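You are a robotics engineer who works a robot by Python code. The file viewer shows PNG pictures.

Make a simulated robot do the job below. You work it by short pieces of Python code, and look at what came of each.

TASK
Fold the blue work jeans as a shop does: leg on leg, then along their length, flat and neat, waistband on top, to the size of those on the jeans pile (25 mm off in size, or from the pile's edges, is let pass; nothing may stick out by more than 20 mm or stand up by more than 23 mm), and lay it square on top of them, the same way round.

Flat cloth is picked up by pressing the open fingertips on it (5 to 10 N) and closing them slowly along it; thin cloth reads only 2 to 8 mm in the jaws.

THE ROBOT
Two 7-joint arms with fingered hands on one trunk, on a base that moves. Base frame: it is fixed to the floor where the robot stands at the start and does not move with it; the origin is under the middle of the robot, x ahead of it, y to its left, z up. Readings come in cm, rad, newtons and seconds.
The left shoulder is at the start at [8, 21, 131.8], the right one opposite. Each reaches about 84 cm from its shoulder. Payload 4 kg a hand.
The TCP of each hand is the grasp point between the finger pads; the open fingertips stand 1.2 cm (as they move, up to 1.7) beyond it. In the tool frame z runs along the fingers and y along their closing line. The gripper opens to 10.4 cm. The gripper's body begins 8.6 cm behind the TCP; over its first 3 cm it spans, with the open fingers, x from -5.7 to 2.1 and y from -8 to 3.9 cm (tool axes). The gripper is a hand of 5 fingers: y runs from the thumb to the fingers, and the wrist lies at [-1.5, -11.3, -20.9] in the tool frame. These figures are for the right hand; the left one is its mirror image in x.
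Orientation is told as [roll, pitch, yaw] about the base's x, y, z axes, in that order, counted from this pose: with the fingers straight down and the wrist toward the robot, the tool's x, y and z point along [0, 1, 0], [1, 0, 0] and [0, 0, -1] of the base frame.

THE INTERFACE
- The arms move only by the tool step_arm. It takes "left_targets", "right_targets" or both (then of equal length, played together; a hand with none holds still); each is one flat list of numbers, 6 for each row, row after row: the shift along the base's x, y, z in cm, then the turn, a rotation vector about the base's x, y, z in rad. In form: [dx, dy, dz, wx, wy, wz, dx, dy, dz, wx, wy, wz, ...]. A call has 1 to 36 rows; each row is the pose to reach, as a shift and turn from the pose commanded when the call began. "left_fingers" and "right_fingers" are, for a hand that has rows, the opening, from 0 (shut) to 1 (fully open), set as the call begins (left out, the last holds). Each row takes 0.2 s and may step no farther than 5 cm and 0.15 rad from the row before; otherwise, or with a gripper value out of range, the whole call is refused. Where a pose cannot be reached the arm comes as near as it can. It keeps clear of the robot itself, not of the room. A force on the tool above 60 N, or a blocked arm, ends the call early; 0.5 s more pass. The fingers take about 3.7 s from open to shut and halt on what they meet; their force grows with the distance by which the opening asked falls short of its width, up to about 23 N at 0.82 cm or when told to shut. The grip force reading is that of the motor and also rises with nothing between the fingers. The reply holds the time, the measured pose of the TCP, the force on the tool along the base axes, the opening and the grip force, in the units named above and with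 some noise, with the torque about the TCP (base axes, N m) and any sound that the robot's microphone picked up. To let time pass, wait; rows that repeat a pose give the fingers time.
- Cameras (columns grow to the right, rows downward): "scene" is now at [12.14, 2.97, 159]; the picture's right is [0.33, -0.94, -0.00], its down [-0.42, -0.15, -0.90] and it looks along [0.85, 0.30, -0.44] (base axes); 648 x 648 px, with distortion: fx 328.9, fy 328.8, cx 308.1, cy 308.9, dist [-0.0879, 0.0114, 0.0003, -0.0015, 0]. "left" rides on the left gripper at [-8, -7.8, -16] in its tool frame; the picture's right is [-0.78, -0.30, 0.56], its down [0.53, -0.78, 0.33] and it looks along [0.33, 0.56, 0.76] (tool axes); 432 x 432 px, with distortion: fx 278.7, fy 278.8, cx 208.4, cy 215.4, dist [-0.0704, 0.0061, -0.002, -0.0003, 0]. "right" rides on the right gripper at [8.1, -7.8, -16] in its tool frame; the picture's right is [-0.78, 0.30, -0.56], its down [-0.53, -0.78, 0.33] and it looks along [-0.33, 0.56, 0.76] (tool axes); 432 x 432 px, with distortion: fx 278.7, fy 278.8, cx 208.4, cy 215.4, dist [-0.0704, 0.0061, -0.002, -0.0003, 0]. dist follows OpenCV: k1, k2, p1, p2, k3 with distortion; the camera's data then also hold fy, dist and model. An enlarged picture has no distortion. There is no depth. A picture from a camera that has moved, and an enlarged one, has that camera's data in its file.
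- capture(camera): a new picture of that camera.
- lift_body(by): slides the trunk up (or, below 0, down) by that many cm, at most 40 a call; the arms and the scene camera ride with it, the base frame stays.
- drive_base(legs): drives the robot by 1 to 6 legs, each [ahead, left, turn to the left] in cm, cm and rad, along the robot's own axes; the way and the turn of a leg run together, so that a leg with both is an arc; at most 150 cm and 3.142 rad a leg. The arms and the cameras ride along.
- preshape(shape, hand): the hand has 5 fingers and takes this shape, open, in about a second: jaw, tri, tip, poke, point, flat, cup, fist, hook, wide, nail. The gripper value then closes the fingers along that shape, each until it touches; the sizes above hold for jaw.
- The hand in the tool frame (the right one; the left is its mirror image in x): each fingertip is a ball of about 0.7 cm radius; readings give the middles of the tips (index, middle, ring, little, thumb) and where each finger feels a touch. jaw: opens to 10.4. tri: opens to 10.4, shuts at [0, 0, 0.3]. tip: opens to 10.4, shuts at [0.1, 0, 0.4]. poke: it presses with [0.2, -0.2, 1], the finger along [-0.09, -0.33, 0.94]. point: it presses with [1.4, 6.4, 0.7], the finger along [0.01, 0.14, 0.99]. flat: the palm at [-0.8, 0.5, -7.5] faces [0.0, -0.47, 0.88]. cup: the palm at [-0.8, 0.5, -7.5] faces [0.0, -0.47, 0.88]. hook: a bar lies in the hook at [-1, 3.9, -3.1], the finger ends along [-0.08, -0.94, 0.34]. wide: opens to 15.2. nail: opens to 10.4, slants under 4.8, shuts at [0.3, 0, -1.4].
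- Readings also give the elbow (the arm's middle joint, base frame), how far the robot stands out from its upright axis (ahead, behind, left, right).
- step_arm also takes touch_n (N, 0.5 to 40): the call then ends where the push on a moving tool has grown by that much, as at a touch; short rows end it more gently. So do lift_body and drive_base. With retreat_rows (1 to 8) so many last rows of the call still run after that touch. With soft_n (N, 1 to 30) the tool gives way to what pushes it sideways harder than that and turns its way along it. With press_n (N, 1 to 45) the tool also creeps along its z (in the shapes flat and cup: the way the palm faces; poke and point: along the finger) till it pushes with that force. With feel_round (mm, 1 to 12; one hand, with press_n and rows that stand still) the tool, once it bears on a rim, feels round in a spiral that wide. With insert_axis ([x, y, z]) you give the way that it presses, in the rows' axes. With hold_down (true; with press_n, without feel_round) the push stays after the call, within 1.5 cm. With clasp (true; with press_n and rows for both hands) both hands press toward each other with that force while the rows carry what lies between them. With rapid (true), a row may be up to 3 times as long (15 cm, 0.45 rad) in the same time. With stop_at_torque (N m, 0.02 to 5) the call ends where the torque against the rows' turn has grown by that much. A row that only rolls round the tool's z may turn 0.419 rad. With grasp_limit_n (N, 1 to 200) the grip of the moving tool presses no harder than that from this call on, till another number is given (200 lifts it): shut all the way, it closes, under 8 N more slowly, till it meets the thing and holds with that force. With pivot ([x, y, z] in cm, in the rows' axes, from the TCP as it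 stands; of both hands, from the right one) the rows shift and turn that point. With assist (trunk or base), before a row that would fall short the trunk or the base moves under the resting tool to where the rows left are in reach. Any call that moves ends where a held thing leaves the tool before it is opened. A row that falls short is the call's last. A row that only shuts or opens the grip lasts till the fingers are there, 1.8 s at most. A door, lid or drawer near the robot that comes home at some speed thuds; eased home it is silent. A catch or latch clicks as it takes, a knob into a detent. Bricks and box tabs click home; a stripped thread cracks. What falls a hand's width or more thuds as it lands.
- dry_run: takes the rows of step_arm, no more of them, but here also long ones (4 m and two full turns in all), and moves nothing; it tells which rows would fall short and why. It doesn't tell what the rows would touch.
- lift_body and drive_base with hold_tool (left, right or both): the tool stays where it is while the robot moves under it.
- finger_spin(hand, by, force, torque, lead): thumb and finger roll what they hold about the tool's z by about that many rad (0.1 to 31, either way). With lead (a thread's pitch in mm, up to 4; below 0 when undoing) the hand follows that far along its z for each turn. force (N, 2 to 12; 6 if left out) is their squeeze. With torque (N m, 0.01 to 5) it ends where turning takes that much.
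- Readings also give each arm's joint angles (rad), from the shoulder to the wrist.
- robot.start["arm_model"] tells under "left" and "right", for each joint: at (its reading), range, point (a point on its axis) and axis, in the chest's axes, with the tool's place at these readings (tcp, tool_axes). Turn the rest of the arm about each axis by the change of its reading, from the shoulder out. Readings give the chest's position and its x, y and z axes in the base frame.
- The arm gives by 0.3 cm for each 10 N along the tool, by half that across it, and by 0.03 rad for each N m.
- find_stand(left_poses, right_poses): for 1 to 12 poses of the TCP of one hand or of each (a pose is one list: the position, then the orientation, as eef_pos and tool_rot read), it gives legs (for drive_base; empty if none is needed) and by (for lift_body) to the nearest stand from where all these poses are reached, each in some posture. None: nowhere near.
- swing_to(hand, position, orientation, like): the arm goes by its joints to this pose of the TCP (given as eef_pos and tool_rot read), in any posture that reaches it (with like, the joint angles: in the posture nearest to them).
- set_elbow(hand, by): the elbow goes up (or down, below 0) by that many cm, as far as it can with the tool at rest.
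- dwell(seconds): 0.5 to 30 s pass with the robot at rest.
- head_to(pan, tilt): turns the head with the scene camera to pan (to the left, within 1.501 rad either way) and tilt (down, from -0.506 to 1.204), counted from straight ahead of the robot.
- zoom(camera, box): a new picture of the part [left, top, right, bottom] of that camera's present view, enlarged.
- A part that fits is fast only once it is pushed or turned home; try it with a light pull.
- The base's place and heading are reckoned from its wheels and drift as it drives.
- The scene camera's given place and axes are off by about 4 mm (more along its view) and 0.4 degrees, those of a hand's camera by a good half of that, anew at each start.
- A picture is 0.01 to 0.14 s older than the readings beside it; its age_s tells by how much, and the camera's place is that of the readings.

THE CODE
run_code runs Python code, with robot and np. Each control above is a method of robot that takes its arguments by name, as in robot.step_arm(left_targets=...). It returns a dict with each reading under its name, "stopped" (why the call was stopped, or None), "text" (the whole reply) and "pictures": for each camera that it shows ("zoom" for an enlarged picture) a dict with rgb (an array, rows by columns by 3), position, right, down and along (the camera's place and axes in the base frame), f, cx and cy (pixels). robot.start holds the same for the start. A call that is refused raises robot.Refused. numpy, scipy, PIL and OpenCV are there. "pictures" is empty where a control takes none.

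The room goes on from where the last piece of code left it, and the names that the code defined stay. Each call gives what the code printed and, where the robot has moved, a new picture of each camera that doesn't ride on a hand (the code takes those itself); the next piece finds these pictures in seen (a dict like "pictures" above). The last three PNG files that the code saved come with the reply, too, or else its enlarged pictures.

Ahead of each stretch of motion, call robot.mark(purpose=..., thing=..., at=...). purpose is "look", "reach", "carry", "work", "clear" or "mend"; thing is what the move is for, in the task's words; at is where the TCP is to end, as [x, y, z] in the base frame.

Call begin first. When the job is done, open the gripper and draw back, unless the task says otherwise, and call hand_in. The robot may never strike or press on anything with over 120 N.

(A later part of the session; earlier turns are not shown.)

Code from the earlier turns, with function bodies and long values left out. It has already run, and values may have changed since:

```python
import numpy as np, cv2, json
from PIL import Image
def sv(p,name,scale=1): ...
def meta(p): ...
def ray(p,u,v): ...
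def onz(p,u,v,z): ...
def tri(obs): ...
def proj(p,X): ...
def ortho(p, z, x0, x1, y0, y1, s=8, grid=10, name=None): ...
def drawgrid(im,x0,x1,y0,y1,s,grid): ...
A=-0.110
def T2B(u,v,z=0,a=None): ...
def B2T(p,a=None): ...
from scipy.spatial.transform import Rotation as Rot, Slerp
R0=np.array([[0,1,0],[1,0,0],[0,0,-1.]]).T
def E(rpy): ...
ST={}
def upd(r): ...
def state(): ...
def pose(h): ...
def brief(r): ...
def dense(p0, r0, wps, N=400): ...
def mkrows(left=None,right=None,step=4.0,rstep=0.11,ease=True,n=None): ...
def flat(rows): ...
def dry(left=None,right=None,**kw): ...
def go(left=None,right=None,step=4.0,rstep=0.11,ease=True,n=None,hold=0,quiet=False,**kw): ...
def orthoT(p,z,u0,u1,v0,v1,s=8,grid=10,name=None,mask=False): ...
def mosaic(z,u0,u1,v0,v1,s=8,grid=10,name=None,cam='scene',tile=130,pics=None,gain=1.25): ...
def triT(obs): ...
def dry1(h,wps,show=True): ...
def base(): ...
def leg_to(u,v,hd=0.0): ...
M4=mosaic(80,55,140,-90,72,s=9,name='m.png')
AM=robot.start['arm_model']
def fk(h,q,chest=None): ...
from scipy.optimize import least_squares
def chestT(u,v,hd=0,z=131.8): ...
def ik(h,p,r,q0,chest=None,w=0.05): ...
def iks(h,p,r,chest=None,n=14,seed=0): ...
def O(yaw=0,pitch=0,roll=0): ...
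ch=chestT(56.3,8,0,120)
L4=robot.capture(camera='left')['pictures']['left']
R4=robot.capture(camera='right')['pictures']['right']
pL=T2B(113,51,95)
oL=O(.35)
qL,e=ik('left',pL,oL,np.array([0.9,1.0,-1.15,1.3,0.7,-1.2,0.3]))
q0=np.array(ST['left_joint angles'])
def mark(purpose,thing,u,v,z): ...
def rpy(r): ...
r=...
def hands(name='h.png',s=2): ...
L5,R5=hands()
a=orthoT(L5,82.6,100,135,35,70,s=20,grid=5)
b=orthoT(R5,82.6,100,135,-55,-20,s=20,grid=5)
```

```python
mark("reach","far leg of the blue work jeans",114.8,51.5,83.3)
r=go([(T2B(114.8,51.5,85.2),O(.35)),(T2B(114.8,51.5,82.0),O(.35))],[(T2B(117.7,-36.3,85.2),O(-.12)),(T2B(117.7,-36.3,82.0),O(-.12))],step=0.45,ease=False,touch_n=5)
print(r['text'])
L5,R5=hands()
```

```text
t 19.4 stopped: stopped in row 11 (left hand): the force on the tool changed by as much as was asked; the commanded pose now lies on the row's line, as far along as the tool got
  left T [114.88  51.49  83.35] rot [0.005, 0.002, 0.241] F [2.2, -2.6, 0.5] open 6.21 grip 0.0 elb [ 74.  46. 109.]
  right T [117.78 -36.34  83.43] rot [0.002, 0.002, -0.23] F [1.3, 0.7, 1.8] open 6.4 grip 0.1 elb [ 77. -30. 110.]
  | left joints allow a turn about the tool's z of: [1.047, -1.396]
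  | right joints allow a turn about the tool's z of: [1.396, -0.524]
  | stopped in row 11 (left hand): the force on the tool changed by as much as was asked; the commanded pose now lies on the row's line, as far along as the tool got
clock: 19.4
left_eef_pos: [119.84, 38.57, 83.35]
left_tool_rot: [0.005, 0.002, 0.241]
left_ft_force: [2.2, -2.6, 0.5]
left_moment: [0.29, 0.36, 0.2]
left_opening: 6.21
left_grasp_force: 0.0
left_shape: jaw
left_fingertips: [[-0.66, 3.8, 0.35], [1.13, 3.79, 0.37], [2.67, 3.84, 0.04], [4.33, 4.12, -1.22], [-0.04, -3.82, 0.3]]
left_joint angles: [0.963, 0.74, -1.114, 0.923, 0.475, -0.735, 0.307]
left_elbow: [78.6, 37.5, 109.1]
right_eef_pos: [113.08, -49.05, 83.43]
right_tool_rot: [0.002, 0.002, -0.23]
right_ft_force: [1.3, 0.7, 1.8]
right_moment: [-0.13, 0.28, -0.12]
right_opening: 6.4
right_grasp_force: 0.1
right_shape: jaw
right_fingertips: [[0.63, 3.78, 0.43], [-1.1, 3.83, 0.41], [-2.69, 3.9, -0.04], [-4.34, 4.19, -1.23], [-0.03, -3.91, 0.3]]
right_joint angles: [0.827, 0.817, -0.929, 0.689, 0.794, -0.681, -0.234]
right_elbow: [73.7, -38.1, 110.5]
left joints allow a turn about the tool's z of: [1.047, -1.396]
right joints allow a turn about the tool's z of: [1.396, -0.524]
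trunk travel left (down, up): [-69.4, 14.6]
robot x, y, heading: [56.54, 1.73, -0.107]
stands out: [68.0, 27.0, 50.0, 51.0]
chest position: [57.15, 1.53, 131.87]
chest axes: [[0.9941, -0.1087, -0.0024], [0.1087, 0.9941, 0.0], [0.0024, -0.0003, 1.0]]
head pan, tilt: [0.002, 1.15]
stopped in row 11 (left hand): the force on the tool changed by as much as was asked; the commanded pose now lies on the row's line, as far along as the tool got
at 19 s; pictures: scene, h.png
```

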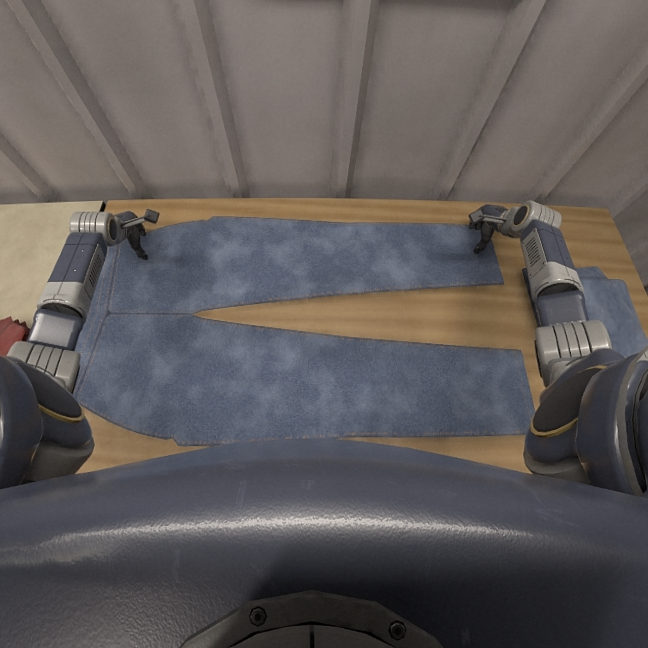

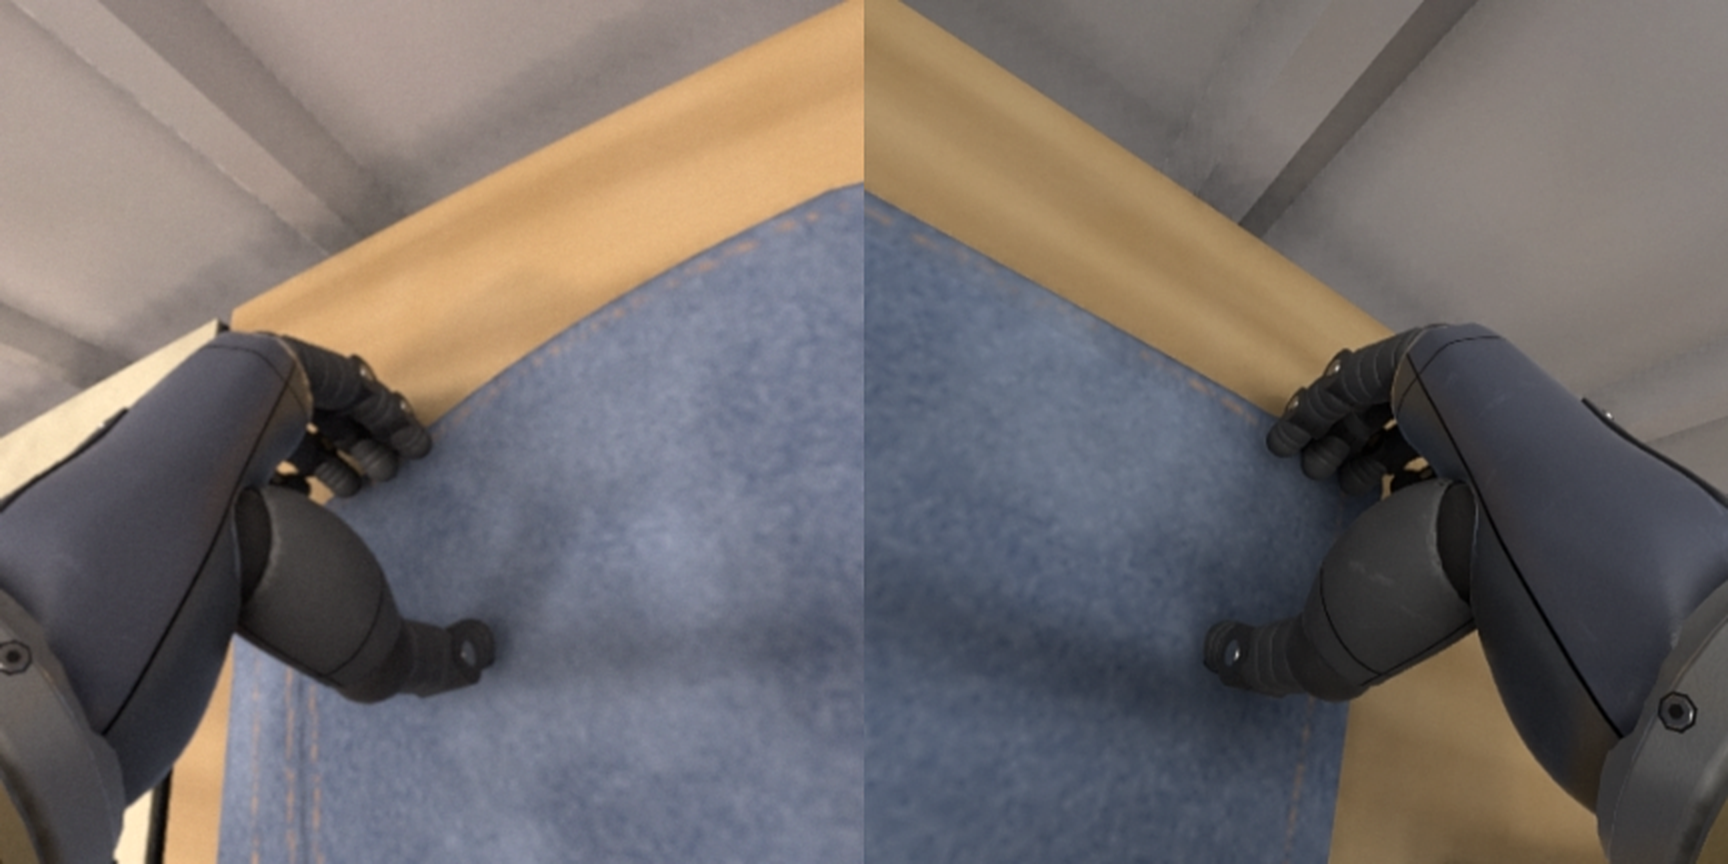

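```python
mark("work","pinch the far leg of the jeans",112.5,50.6,83.2)
z6=[0.0]*6
r=upd(robot.step_arm(left_targets=z6*6,right_targets=z6*6,press_n=7));brief(r);print(r['left_fingertips'],r['right_fingertips'])
def close_rows(h,d,n,hold=3):
    ax=(pose(h)[1].as_matrix()@R0)[:,1].copy();ax[2]=0;ax/=np.linalg.norm(ax)
    s=np.r_[np.linspace(0,1,n+1)[1:],np.ones(hold)]
    return np.c_[np.outer(s*d,ax),np.zeros((len(s),3))]
r=upd(robot.step_arm(**flat({'left_targets':close_rows('left',-2.4,11),'right_targets':close_rows('right',-2.4,11)}),left_fingers=0,right_fingers=0,press_n=7));brief(r);print(r['left_fingertips'],r['right_fingertips'])
L6,R6=hands()
```

```text
t 20.8 stopped: None
  left T [114.83  51.47  83.3 ] rot [0.003, 0.002, 0.241] F [0.7, -1.9, 7.6] open 5.43 grip 0.8 elb [ 74.  46. 109.]
  right T [117.74 -36.32  83.35] rot [0.002, -0.005, -0.232] F [2.2, 1.8, 7.4] open 6.37 grip 0.1 elb [ 77. -30. 110.]
  | left joints allow a turn about the tool's z of: [1.047, -1.396]
  | right joints allow a turn about the tool's z of: [1.396, -0.524]
[[-0.64, 3.46, 0.39], [1.13, 3.44, 0.41], [2.74, 2.92, -0.02], [4.31, 3.13, -1.19], [-0.03, -3.61, 0.32]] [[0.63, 3.78, 0.43], [-1.1, 3.83, 0.41], [-2.69, 3.9, -0.04], [-4.34, 4.19, -1.23], [-0.03, -3.91, 0.3]]
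t 24.0 stopped: None
  left T [112.8   50.93  83.29] rot [0.004, -0.012, 0.243] F [4.6, 0.0, 7.9] open 0.89 grip 22.7 elb [ 72.  45. 108.]
  right T [115.34 -35.96  83.44] rot [0.002, -0.004, -0.23] F [1.4, 2.0, 7.2] open 0.0 grip 23.1 elb [ 75. -30. 109.]
  | left joints allow a turn about the tool's z of: [1.222, -1.571]
  | right joints allow a turn about the tool's z of: [1.571, -0.698]
[[-0.69, 1.36, 0.4], [1.04, 1.19, 0.41], [2.8, 0.65, 0.09], [4.26, 0.76, -1.22], [-0.22, -0.12, -0.09]] [[0.51, 0.27, 0.41], [-1.01, 0.36, 0.3], [-2.76, -0.02, 0.0], [-4.17, 0.26, -1.2], [0.0, -1.4, 0.36]]
at 24 s; pictures: scene, h.png
```

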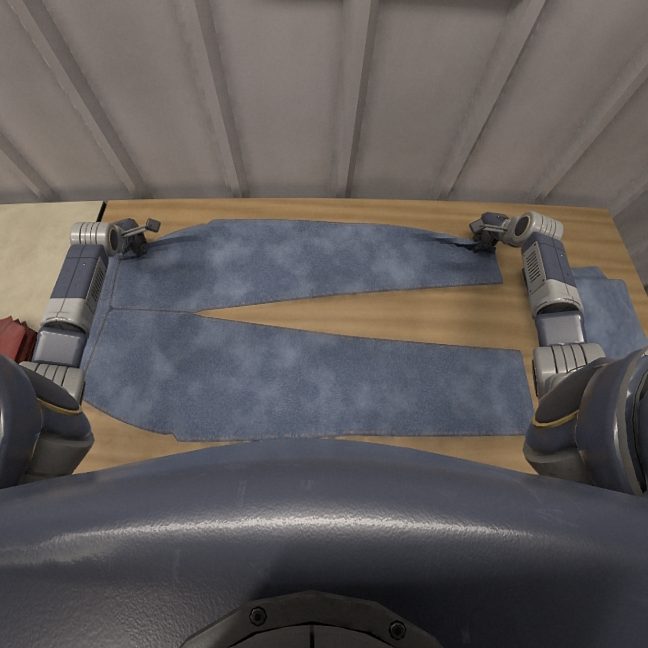

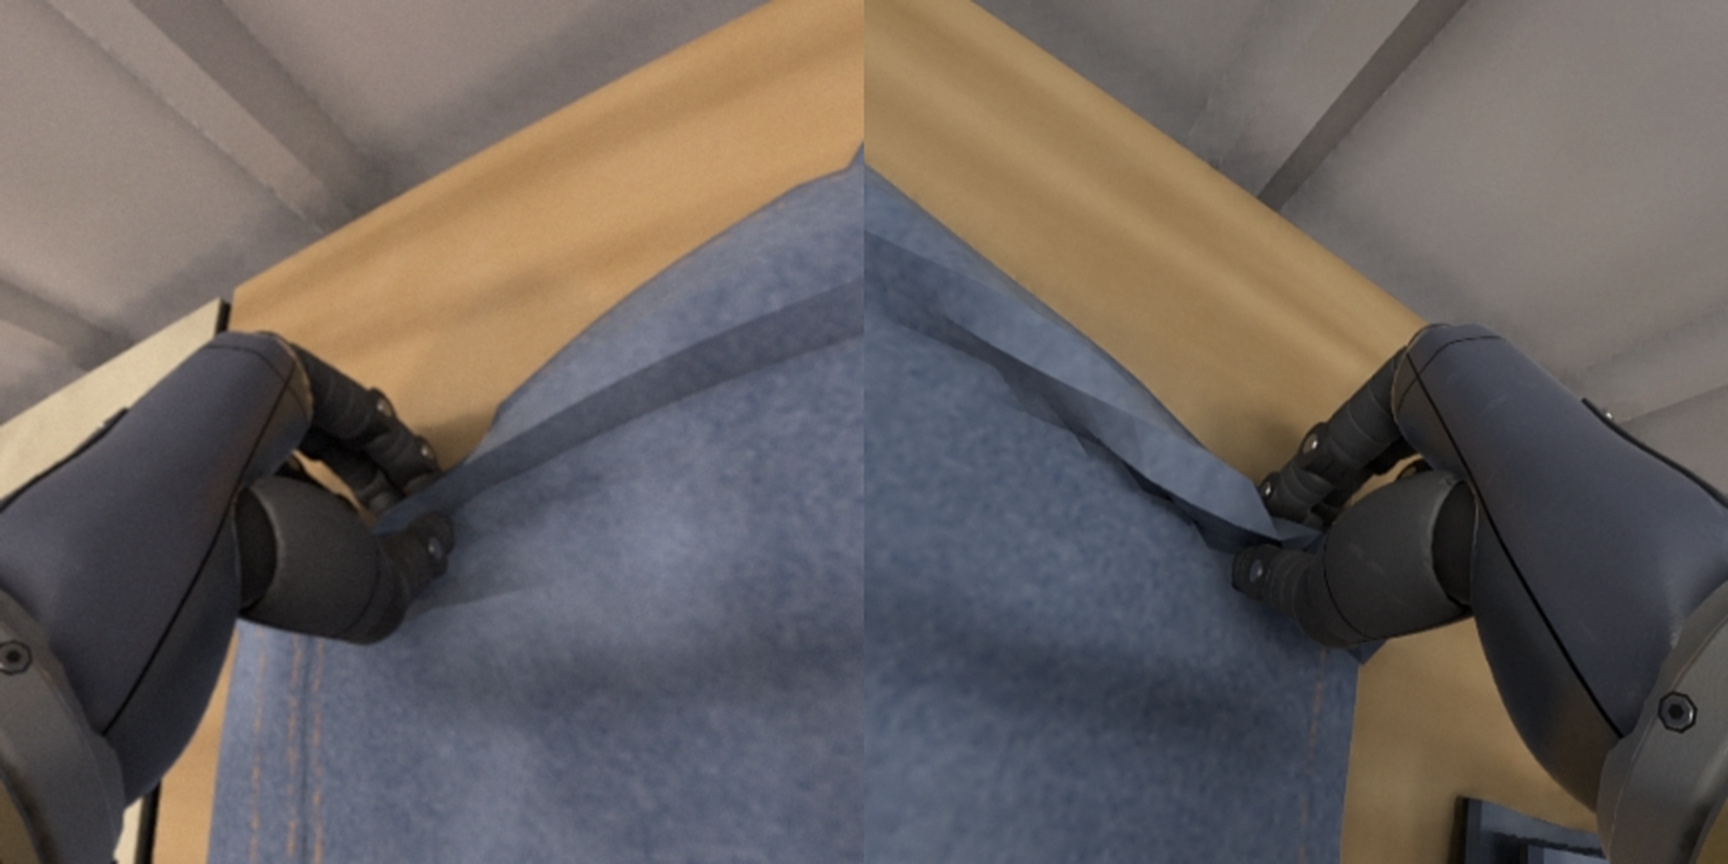

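```python
M6=mosaic(82.4,55,135,-85,70,s=9,name='m.png',grid=5)
def zooms(specs,name='z.png',gain=1.4):
    ps=[robot.zoom(camera=c,box=b)['pictures']['zoom'] for c,b in specs]
    ims=[np.clip(cv2.resize(np.asarray(p['rgb']).astype(np.uint8),(int(700*p['rgb'].shape[1]/p['rgb'].shape[0]),700),interpolation=cv2.INTER_CUBIC)*gain,0,255).astype(np.uint8) for p in ps]
    Image.fromarray(np.hstack(ims)).save(name);return ps
zooms([('left',[150,180,290,320]),('right',[110,190,270,350])],'z.png')
zooms([('scene',[90,190,220,320]),('scene',[400,190,530,320])],'z2.png');
```

```text
at 24 s; pictures: m.png, z.png, z2.png
```

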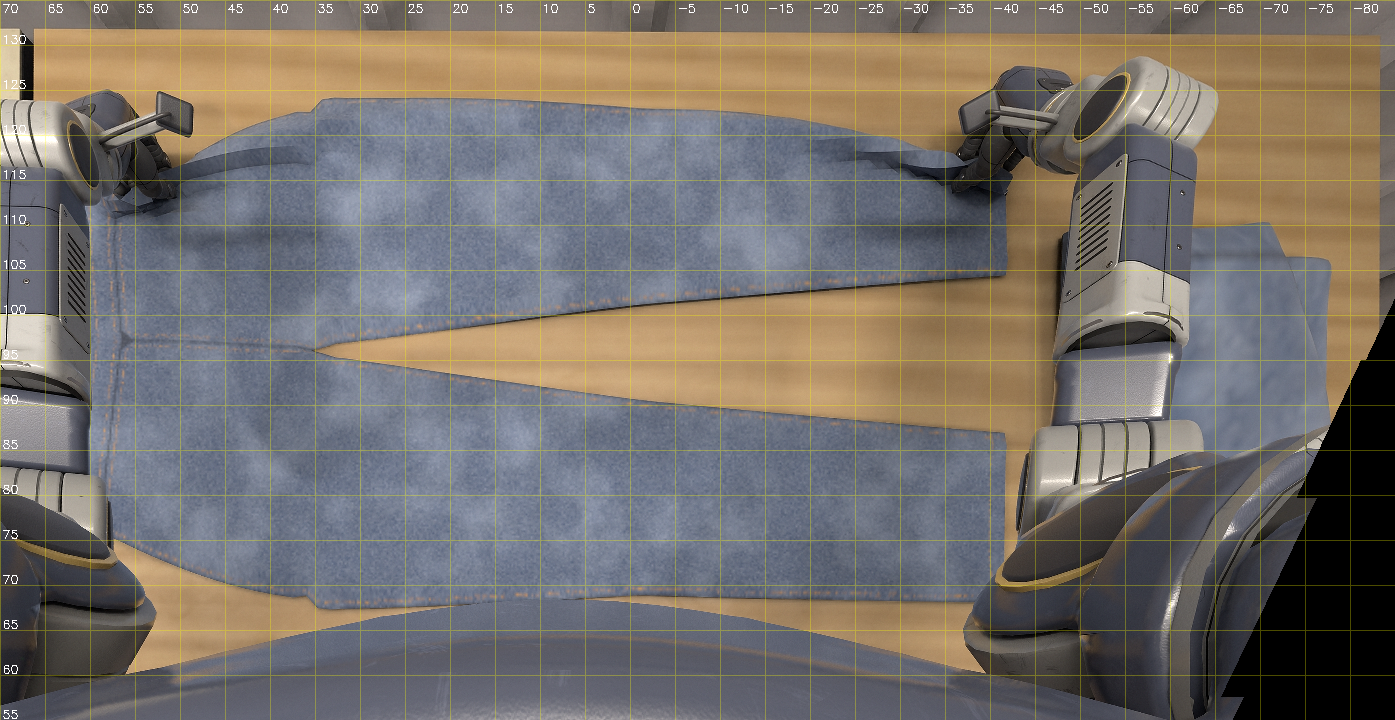

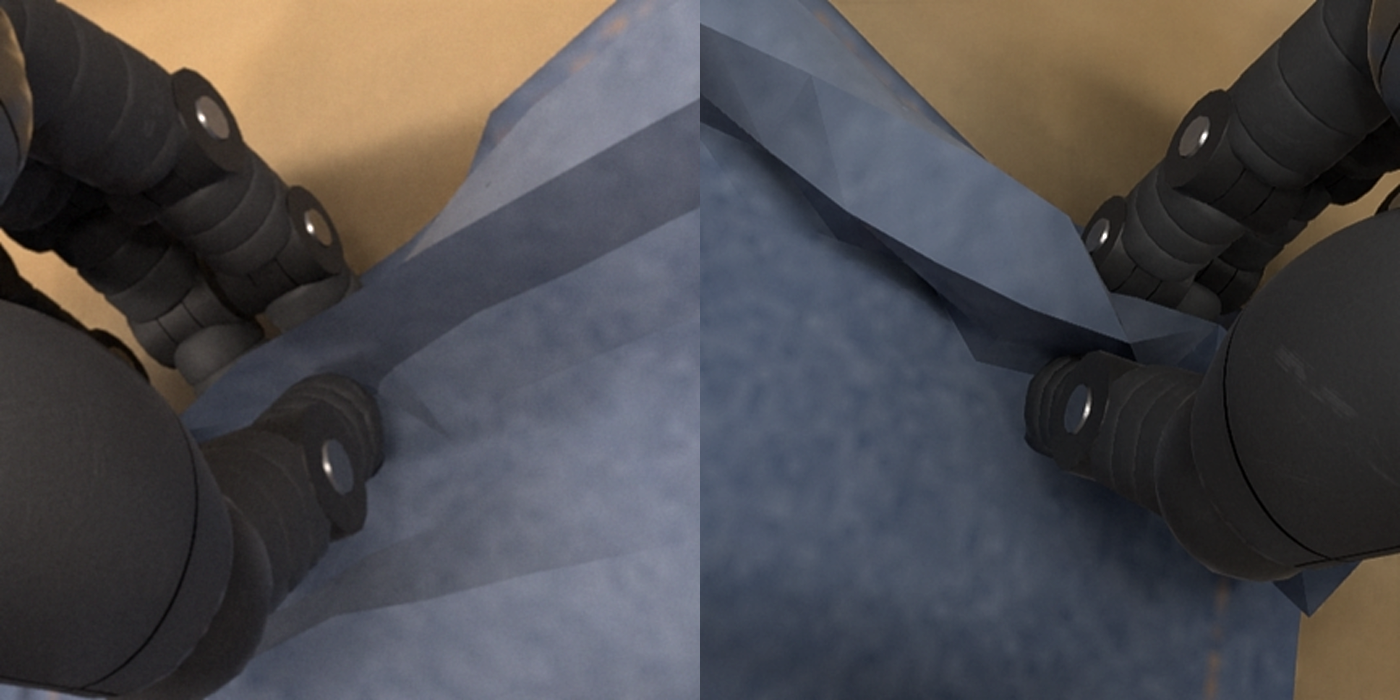

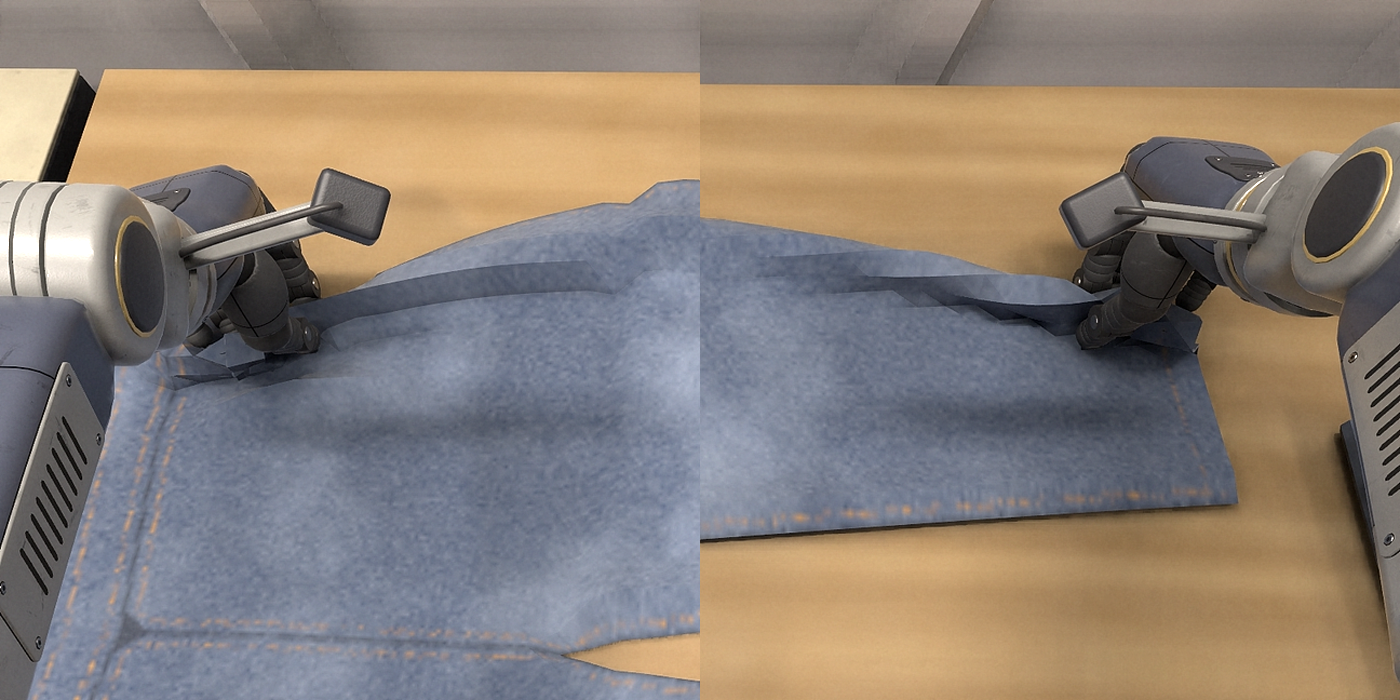

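```python
mark("work","fold the far leg onto the near leg",103,50.9,95)
lw=[(T2B(111.5,50.9,86.5),O(.3)),(T2B(107.5,51,91.5),O(.22)),(T2B(103,51.1,95.2),O(.12,-.05))]
rw=[(T2B(113.8,-36.0,87),O(-.12)),(T2B(109,-36.1,93),O(-.1)),(T2B(103.5,-36.2,97.5),O(-.08,-.05))]
r=go(lw,rw,step=2.2)
L7,R7=hands()
zooms([('scene',[60,150,330,420]),('scene',[310,150,580,420])],'z2.png');
```

```text
t 26.7 stopped: None
  left T [102.79  50.84  94.58] rot [0.0, -0.035, 0.004] F [0.1, -4.0, -2.4] open 0.81 grip 23.3 elb [ 62.  45. 106.]
  right T [103.42 -36.09  97.1 ] rot [-0.002, -0.049, -0.188] F [1.7, 3.1, 0.6] open 0.0 grip 22.8 elb [ 65. -28. 106.]
  | left joints allow a turn about the tool's z of: [2.967, -1.92]
  | right joints allow a turn about the tool's z of: [1.92, -2.793]
at 28 s; pictures: scene, h.png, z2.png
```

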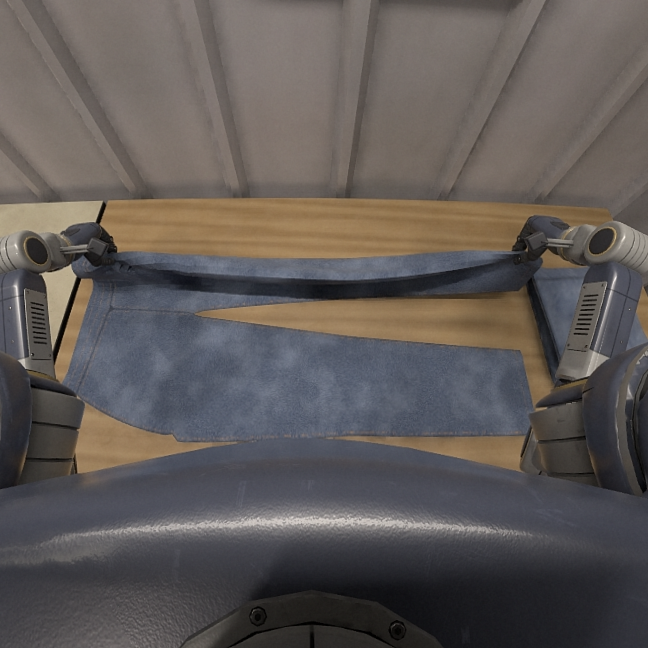

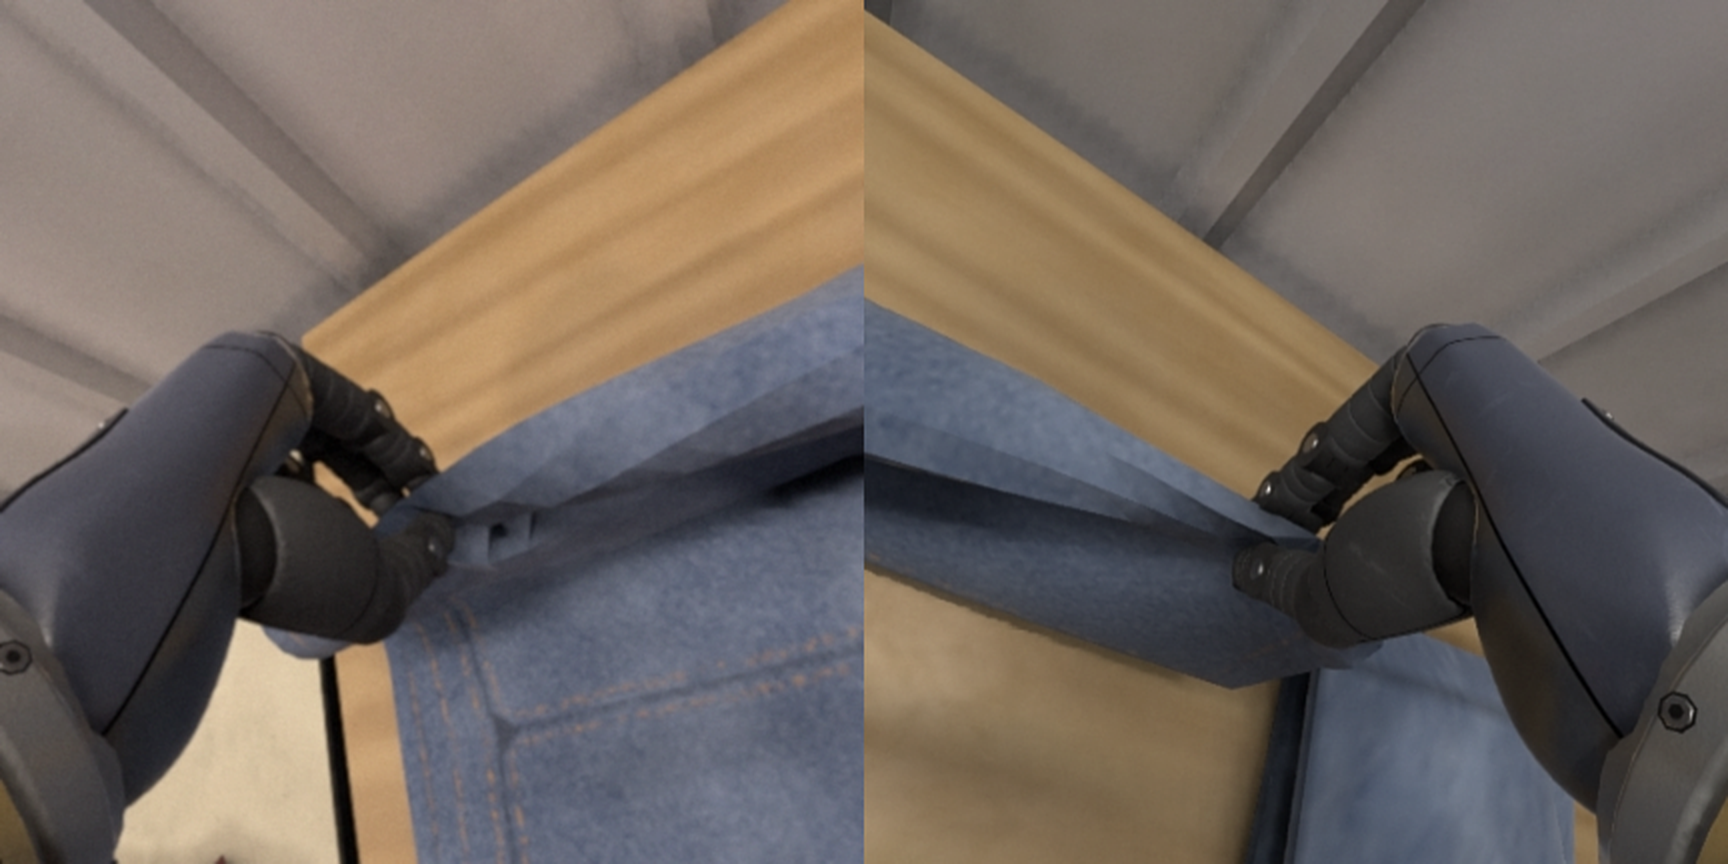

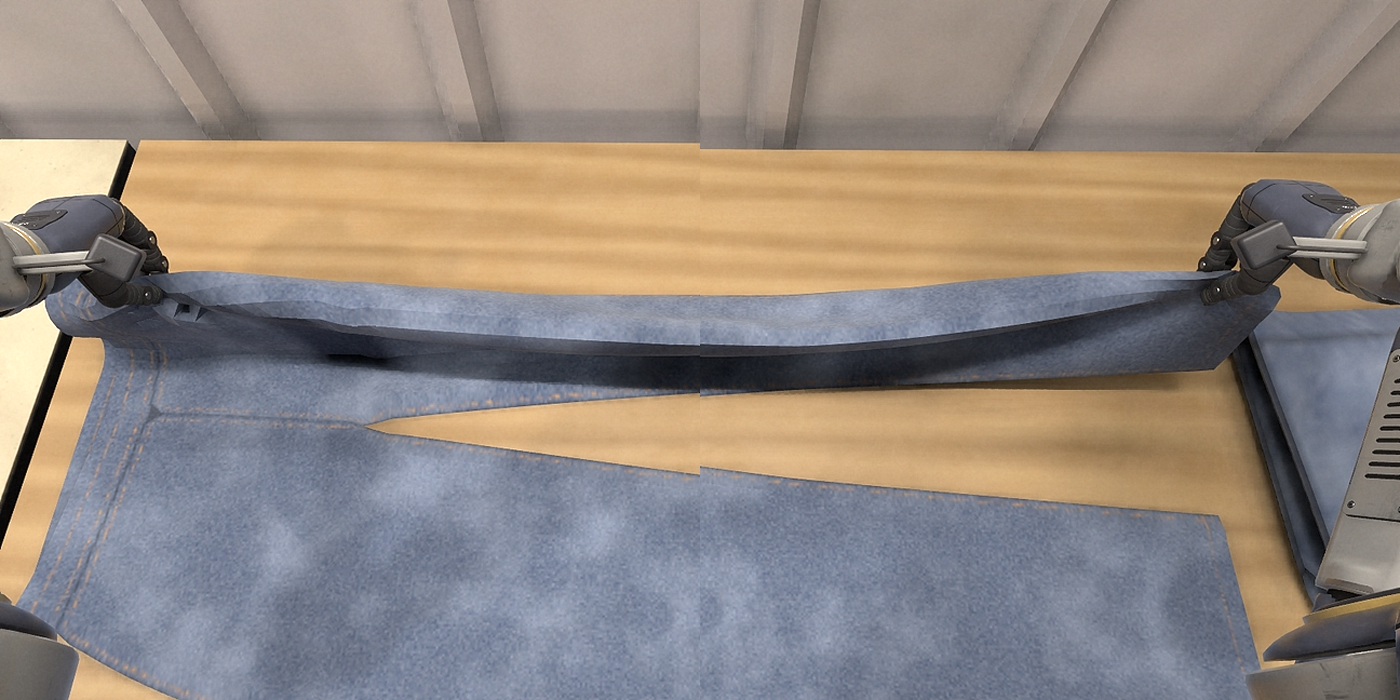

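```python
mark("work","fold the far leg onto the near leg",90,52,96.8)
r=go([(T2B(101.5,51.9,96.8),O(.05,-.15))],[(T2B(101,-37.2,101.5),O(-.05,-.15))],step=1.5)
zooms([('scene',[60,150,330,420]),('scene',[310,150,580,420])],'z1.png')
if max(abs(r['left_ft_force'][1]),abs(r['right_ft_force'][1]))<14 and not r['stopped']:
    r=upd(robot.drive_base(legs=[[-11.5,0,0]]));brief(r);print(base())
L8,R8=hands()
zooms([('scene',[60,130,330,400]),('scene',[310,130,580,400])],'z2.png');
```

```text
t 29.9 stopped: None
  left T [101.57  51.62  96.83] rot [-0.004, -0.154, -0.065] F [0.1, -9.0, -2.9] open 0.84 grip 23.1 elb [ 61.  42. 105.]
  right T [101.09 -36.93 101.44] rot [0.003, -0.145, -0.159] F [2.8, 8.6, 0.3] open 0.0 grip 22.7 elb [ 63. -27. 105.]
  | left joints allow a turn about the tool's z of: [2.967, -2.094]
  | right joints allow a turn about the tool's z of: [1.745, -2.967]
t 32.8 stopped: None
  left T [89.99 51.57 96.84] rot [-0.007, -0.154, -0.059] F [0.3, -7.6, -1.3] open 0.84 grip 23.0 elb [ 49.  42. 105.]
  right T [ 89.51 -36.97 101.47] rot [0.003, -0.145, -0.159] F [0.8, 6.9, -0.2] open 0.0 grip 22.1 elb [ 51. -27. 105.]
(np.float64(45.051288153357696), np.float64(7.843056529385244), -0.0030000000000000027)
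at 34 s; pictures: scene, z1.png, h.png, z2.png
```

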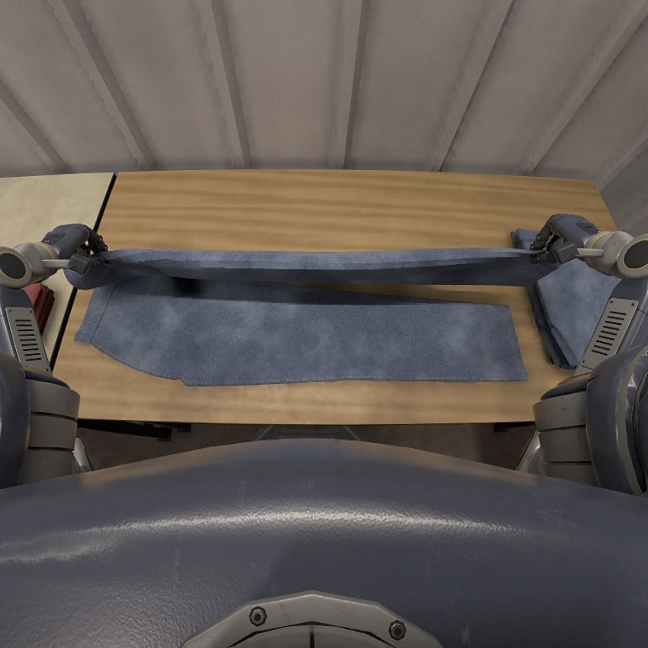

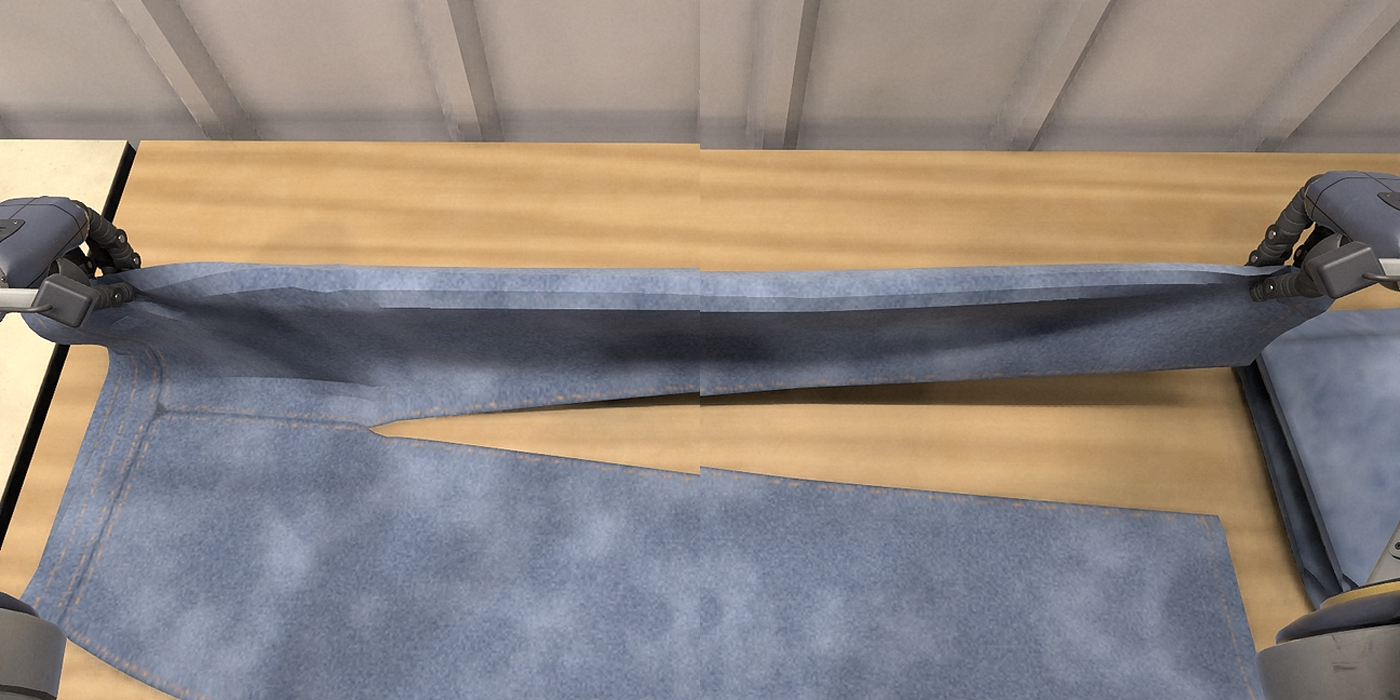

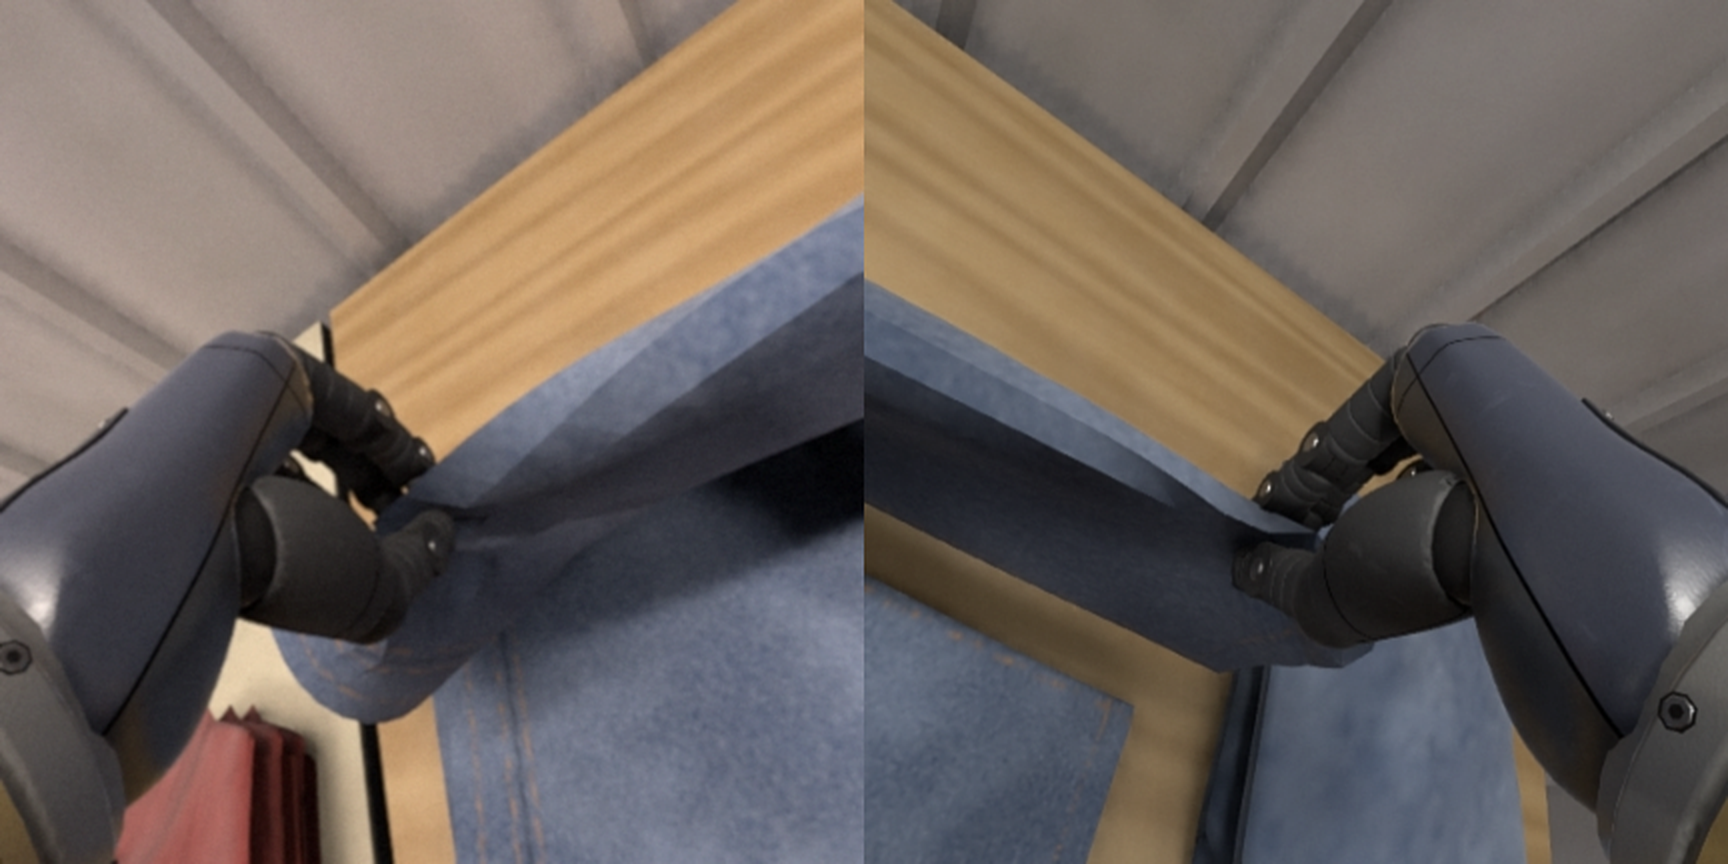

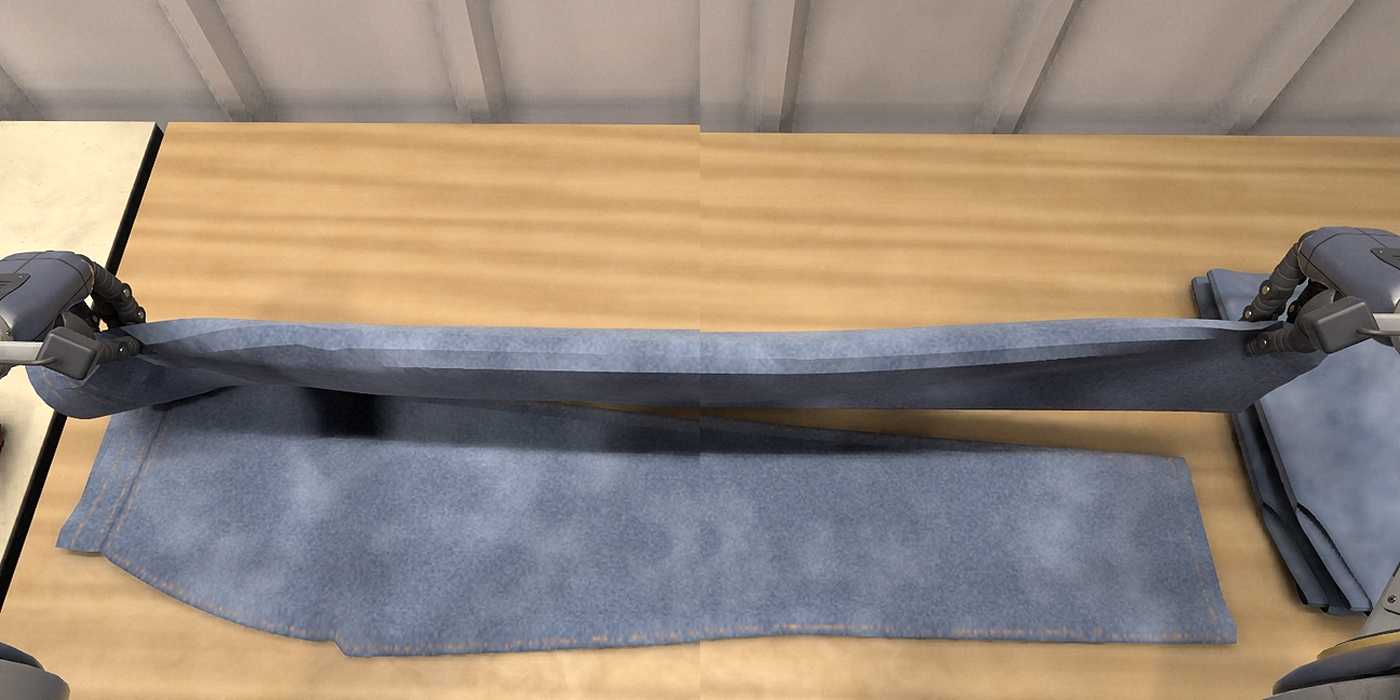

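```python
M8=mosaic(82.4,55,115,-85,70,s=9,name='m.png',grid=5)
lw=[(T2B(85.5,51.7,92.5),O(-.1,-.45)),(T2B(81,51.8,87),O(-.25,-.75))]
rw=[(T2B(84.5,-37.0,94),O(-.03,-.45)),(T2B(77.5,-37.0,87),O(0,-.75))]
dry(lw,rw,step=2)
for h,w in(('left',lw),('right',rw)):
    q=np.array(ST[h+'_joint angles']);print(q)
    for p,o in w:
        q,e=ik(h,p,o,q);pts=fk(h,q)[2];print(h,q.round(2),round(e,2),B2T(pts[3]).round(0),B2T(pts[5]).round(0))
```

```text
12 rows: every row is in reach
left fingertips at the last pose, as now bent (base frame): [[87.2, 41.5, 87.6], [87.5, 43.1, 87.5], [87.6, 45.0, 87.5], [87.4, 46.7, 88.4], [85.9, 42.3, 87.1]]
right fingertips at the last pose, as now bent (base frame): [[73.5, -44.9, 86.9], [73.4, -46.4, 86.8], [72.6, -48.1, 87.0], [71.8, -49.4, 88.0], [72.2, -45.3, 85.8]]
[ 1.702  0.51  -1.196  1.703  0.777 -1.117 -0.372]
left [ 1.85  0.09 -0.82  1.59  1.09 -1.22 -1.28] 0.0 [ 51.  30. 102.] [ 66.  55. 106.]
left [ 1.85  0.14 -0.6   1.14  1.5  -1.47 -1.87] 0.0 [ 51.  31. 102.] [60. 59. 95.]
[ 1.566  0.527 -0.953  1.765  0.775 -1.302 -0.368]
right [ 1.82  0.01 -0.71  1.69  1.   -1.2  -1.2 ] 0.0 [ 52. -12. 102.] [ 65. -38. 108.]
right [ 1.85 -0.06 -0.33  1.31  1.4  -1.45 -1.88] 0.0 [ 53.  -9. 102.] [ 55. -38.  95.]
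at 35 s; pictures: scene, m.png
```

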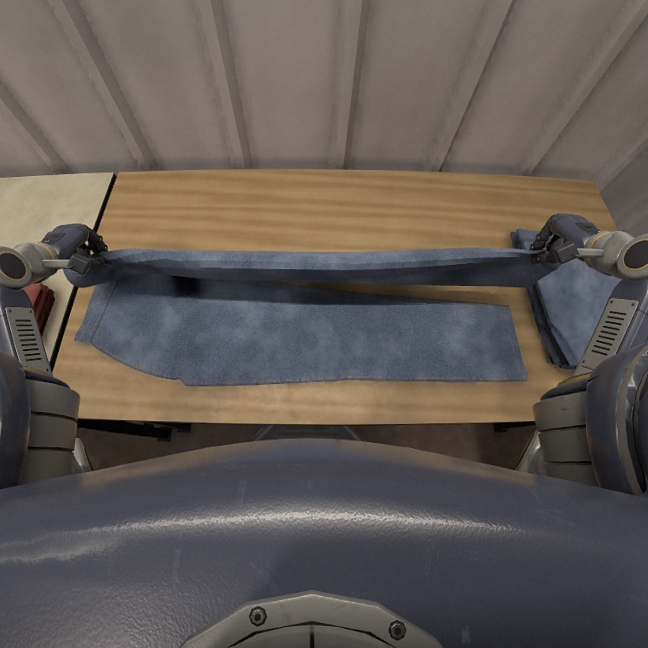

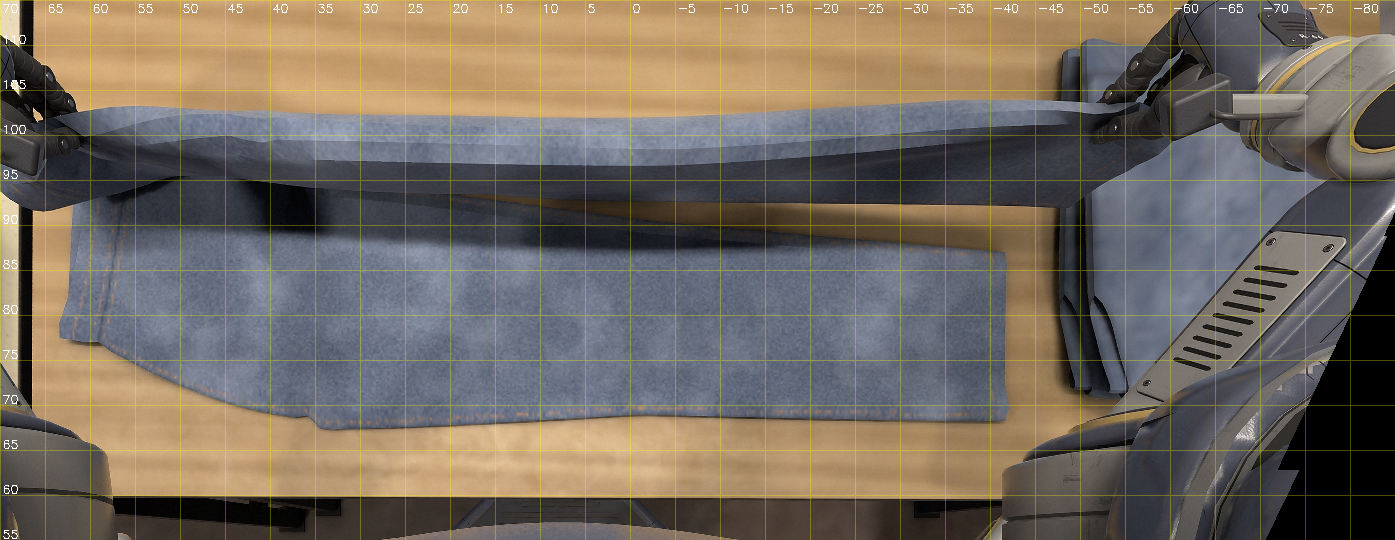

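```python
mark("work","lay the far leg on the near leg",81.2,51.4,86.6)
r=upd(robot.drive_base(legs=[[-13,0,0]],hold_tool='both'));brief(r);print(base())
lw=[(T2B(85.3,51.7,92.3),O(-.1,-.45)),(T2B(81.2,51.5,86.8),O(-.25,-.75))]
rw=[(T2B(84.3,-37.0,93.8),O(-.03,-.45)),(T2B(77.4,-36.9,86.8),O(0,-.75))]
d=dry(lw,rw,step=1.6)
if 'every row is in reach' in d['text']:
    r=go(lw,rw,step=1.6,rstep=.07);print(r['left_joint angles'],r['right_joint angles'])
L9,R9=hands()
M9=mosaic(83,55,115,-85,70,s=9,name='m.png',grid=5)
```

```text
t 37.9 stopped: None
  left T [90.09 51.41 96.73] rot [-0.007, -0.152, -0.065] F [0.2, -5.3, -1.7] open 0.62 grip 23.0 elb [ 46.  48. 110.]
  right T [ 89.52 -36.74 101.29] rot [0.009, -0.141, -0.159] F [0.5, 4.6, -1.6] open 0.0 grip 22.7 elb [ 47. -33. 110.]
(np.float64(31.74542330410603), np.float64(7.892661100232406), -0.0020000000000000018)
14 rows: every row is in reach
left fingertips at the last pose, as now bent (base frame): [[87.3, 41.1, 87.5], [87.6, 43.0, 87.3], [87.6, 44.7, 87.2], [87.4, 46.4, 88.2], [86.0, 42.0, 86.9]]
right fingertips at the last pose, as now bent (base frame): [[73.3, -44.8, 86.7], [73.2, -46.3, 86.7], [72.5, -48.0, 86.8], [71.6, -49.3, 87.8], [72.1, -45.1, 85.6]]
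t 41.3 stopped: None
  left T [81.16 51.46 86.84] rot [-0.002, -0.747, -0.356] F [0.8, -3.8, -1.0] open 0.59 grip 23.1 elb [ 39.  39. 104.]
  right T [ 77.34 -36.63  86.86] rot [0.0, -0.749, -0.106] F [0.5, 2.9, 2.5] open 0.0 grip 22.9 elb [ 39. -14. 102.]
  | left joints allow a turn about the tool's z of: [1.745, -1.047]
  | right joints allow a turn about the tool's z of: [0.873, -4.887]
[1.529, 0.379, -0.909, 0.944, 1.915, -0.998, -1.897] [1.637, 0.077, -0.661, 1.194, 1.623, -0.972, -1.834]
at 41 s; pictures: scene, h.png, m.png
```

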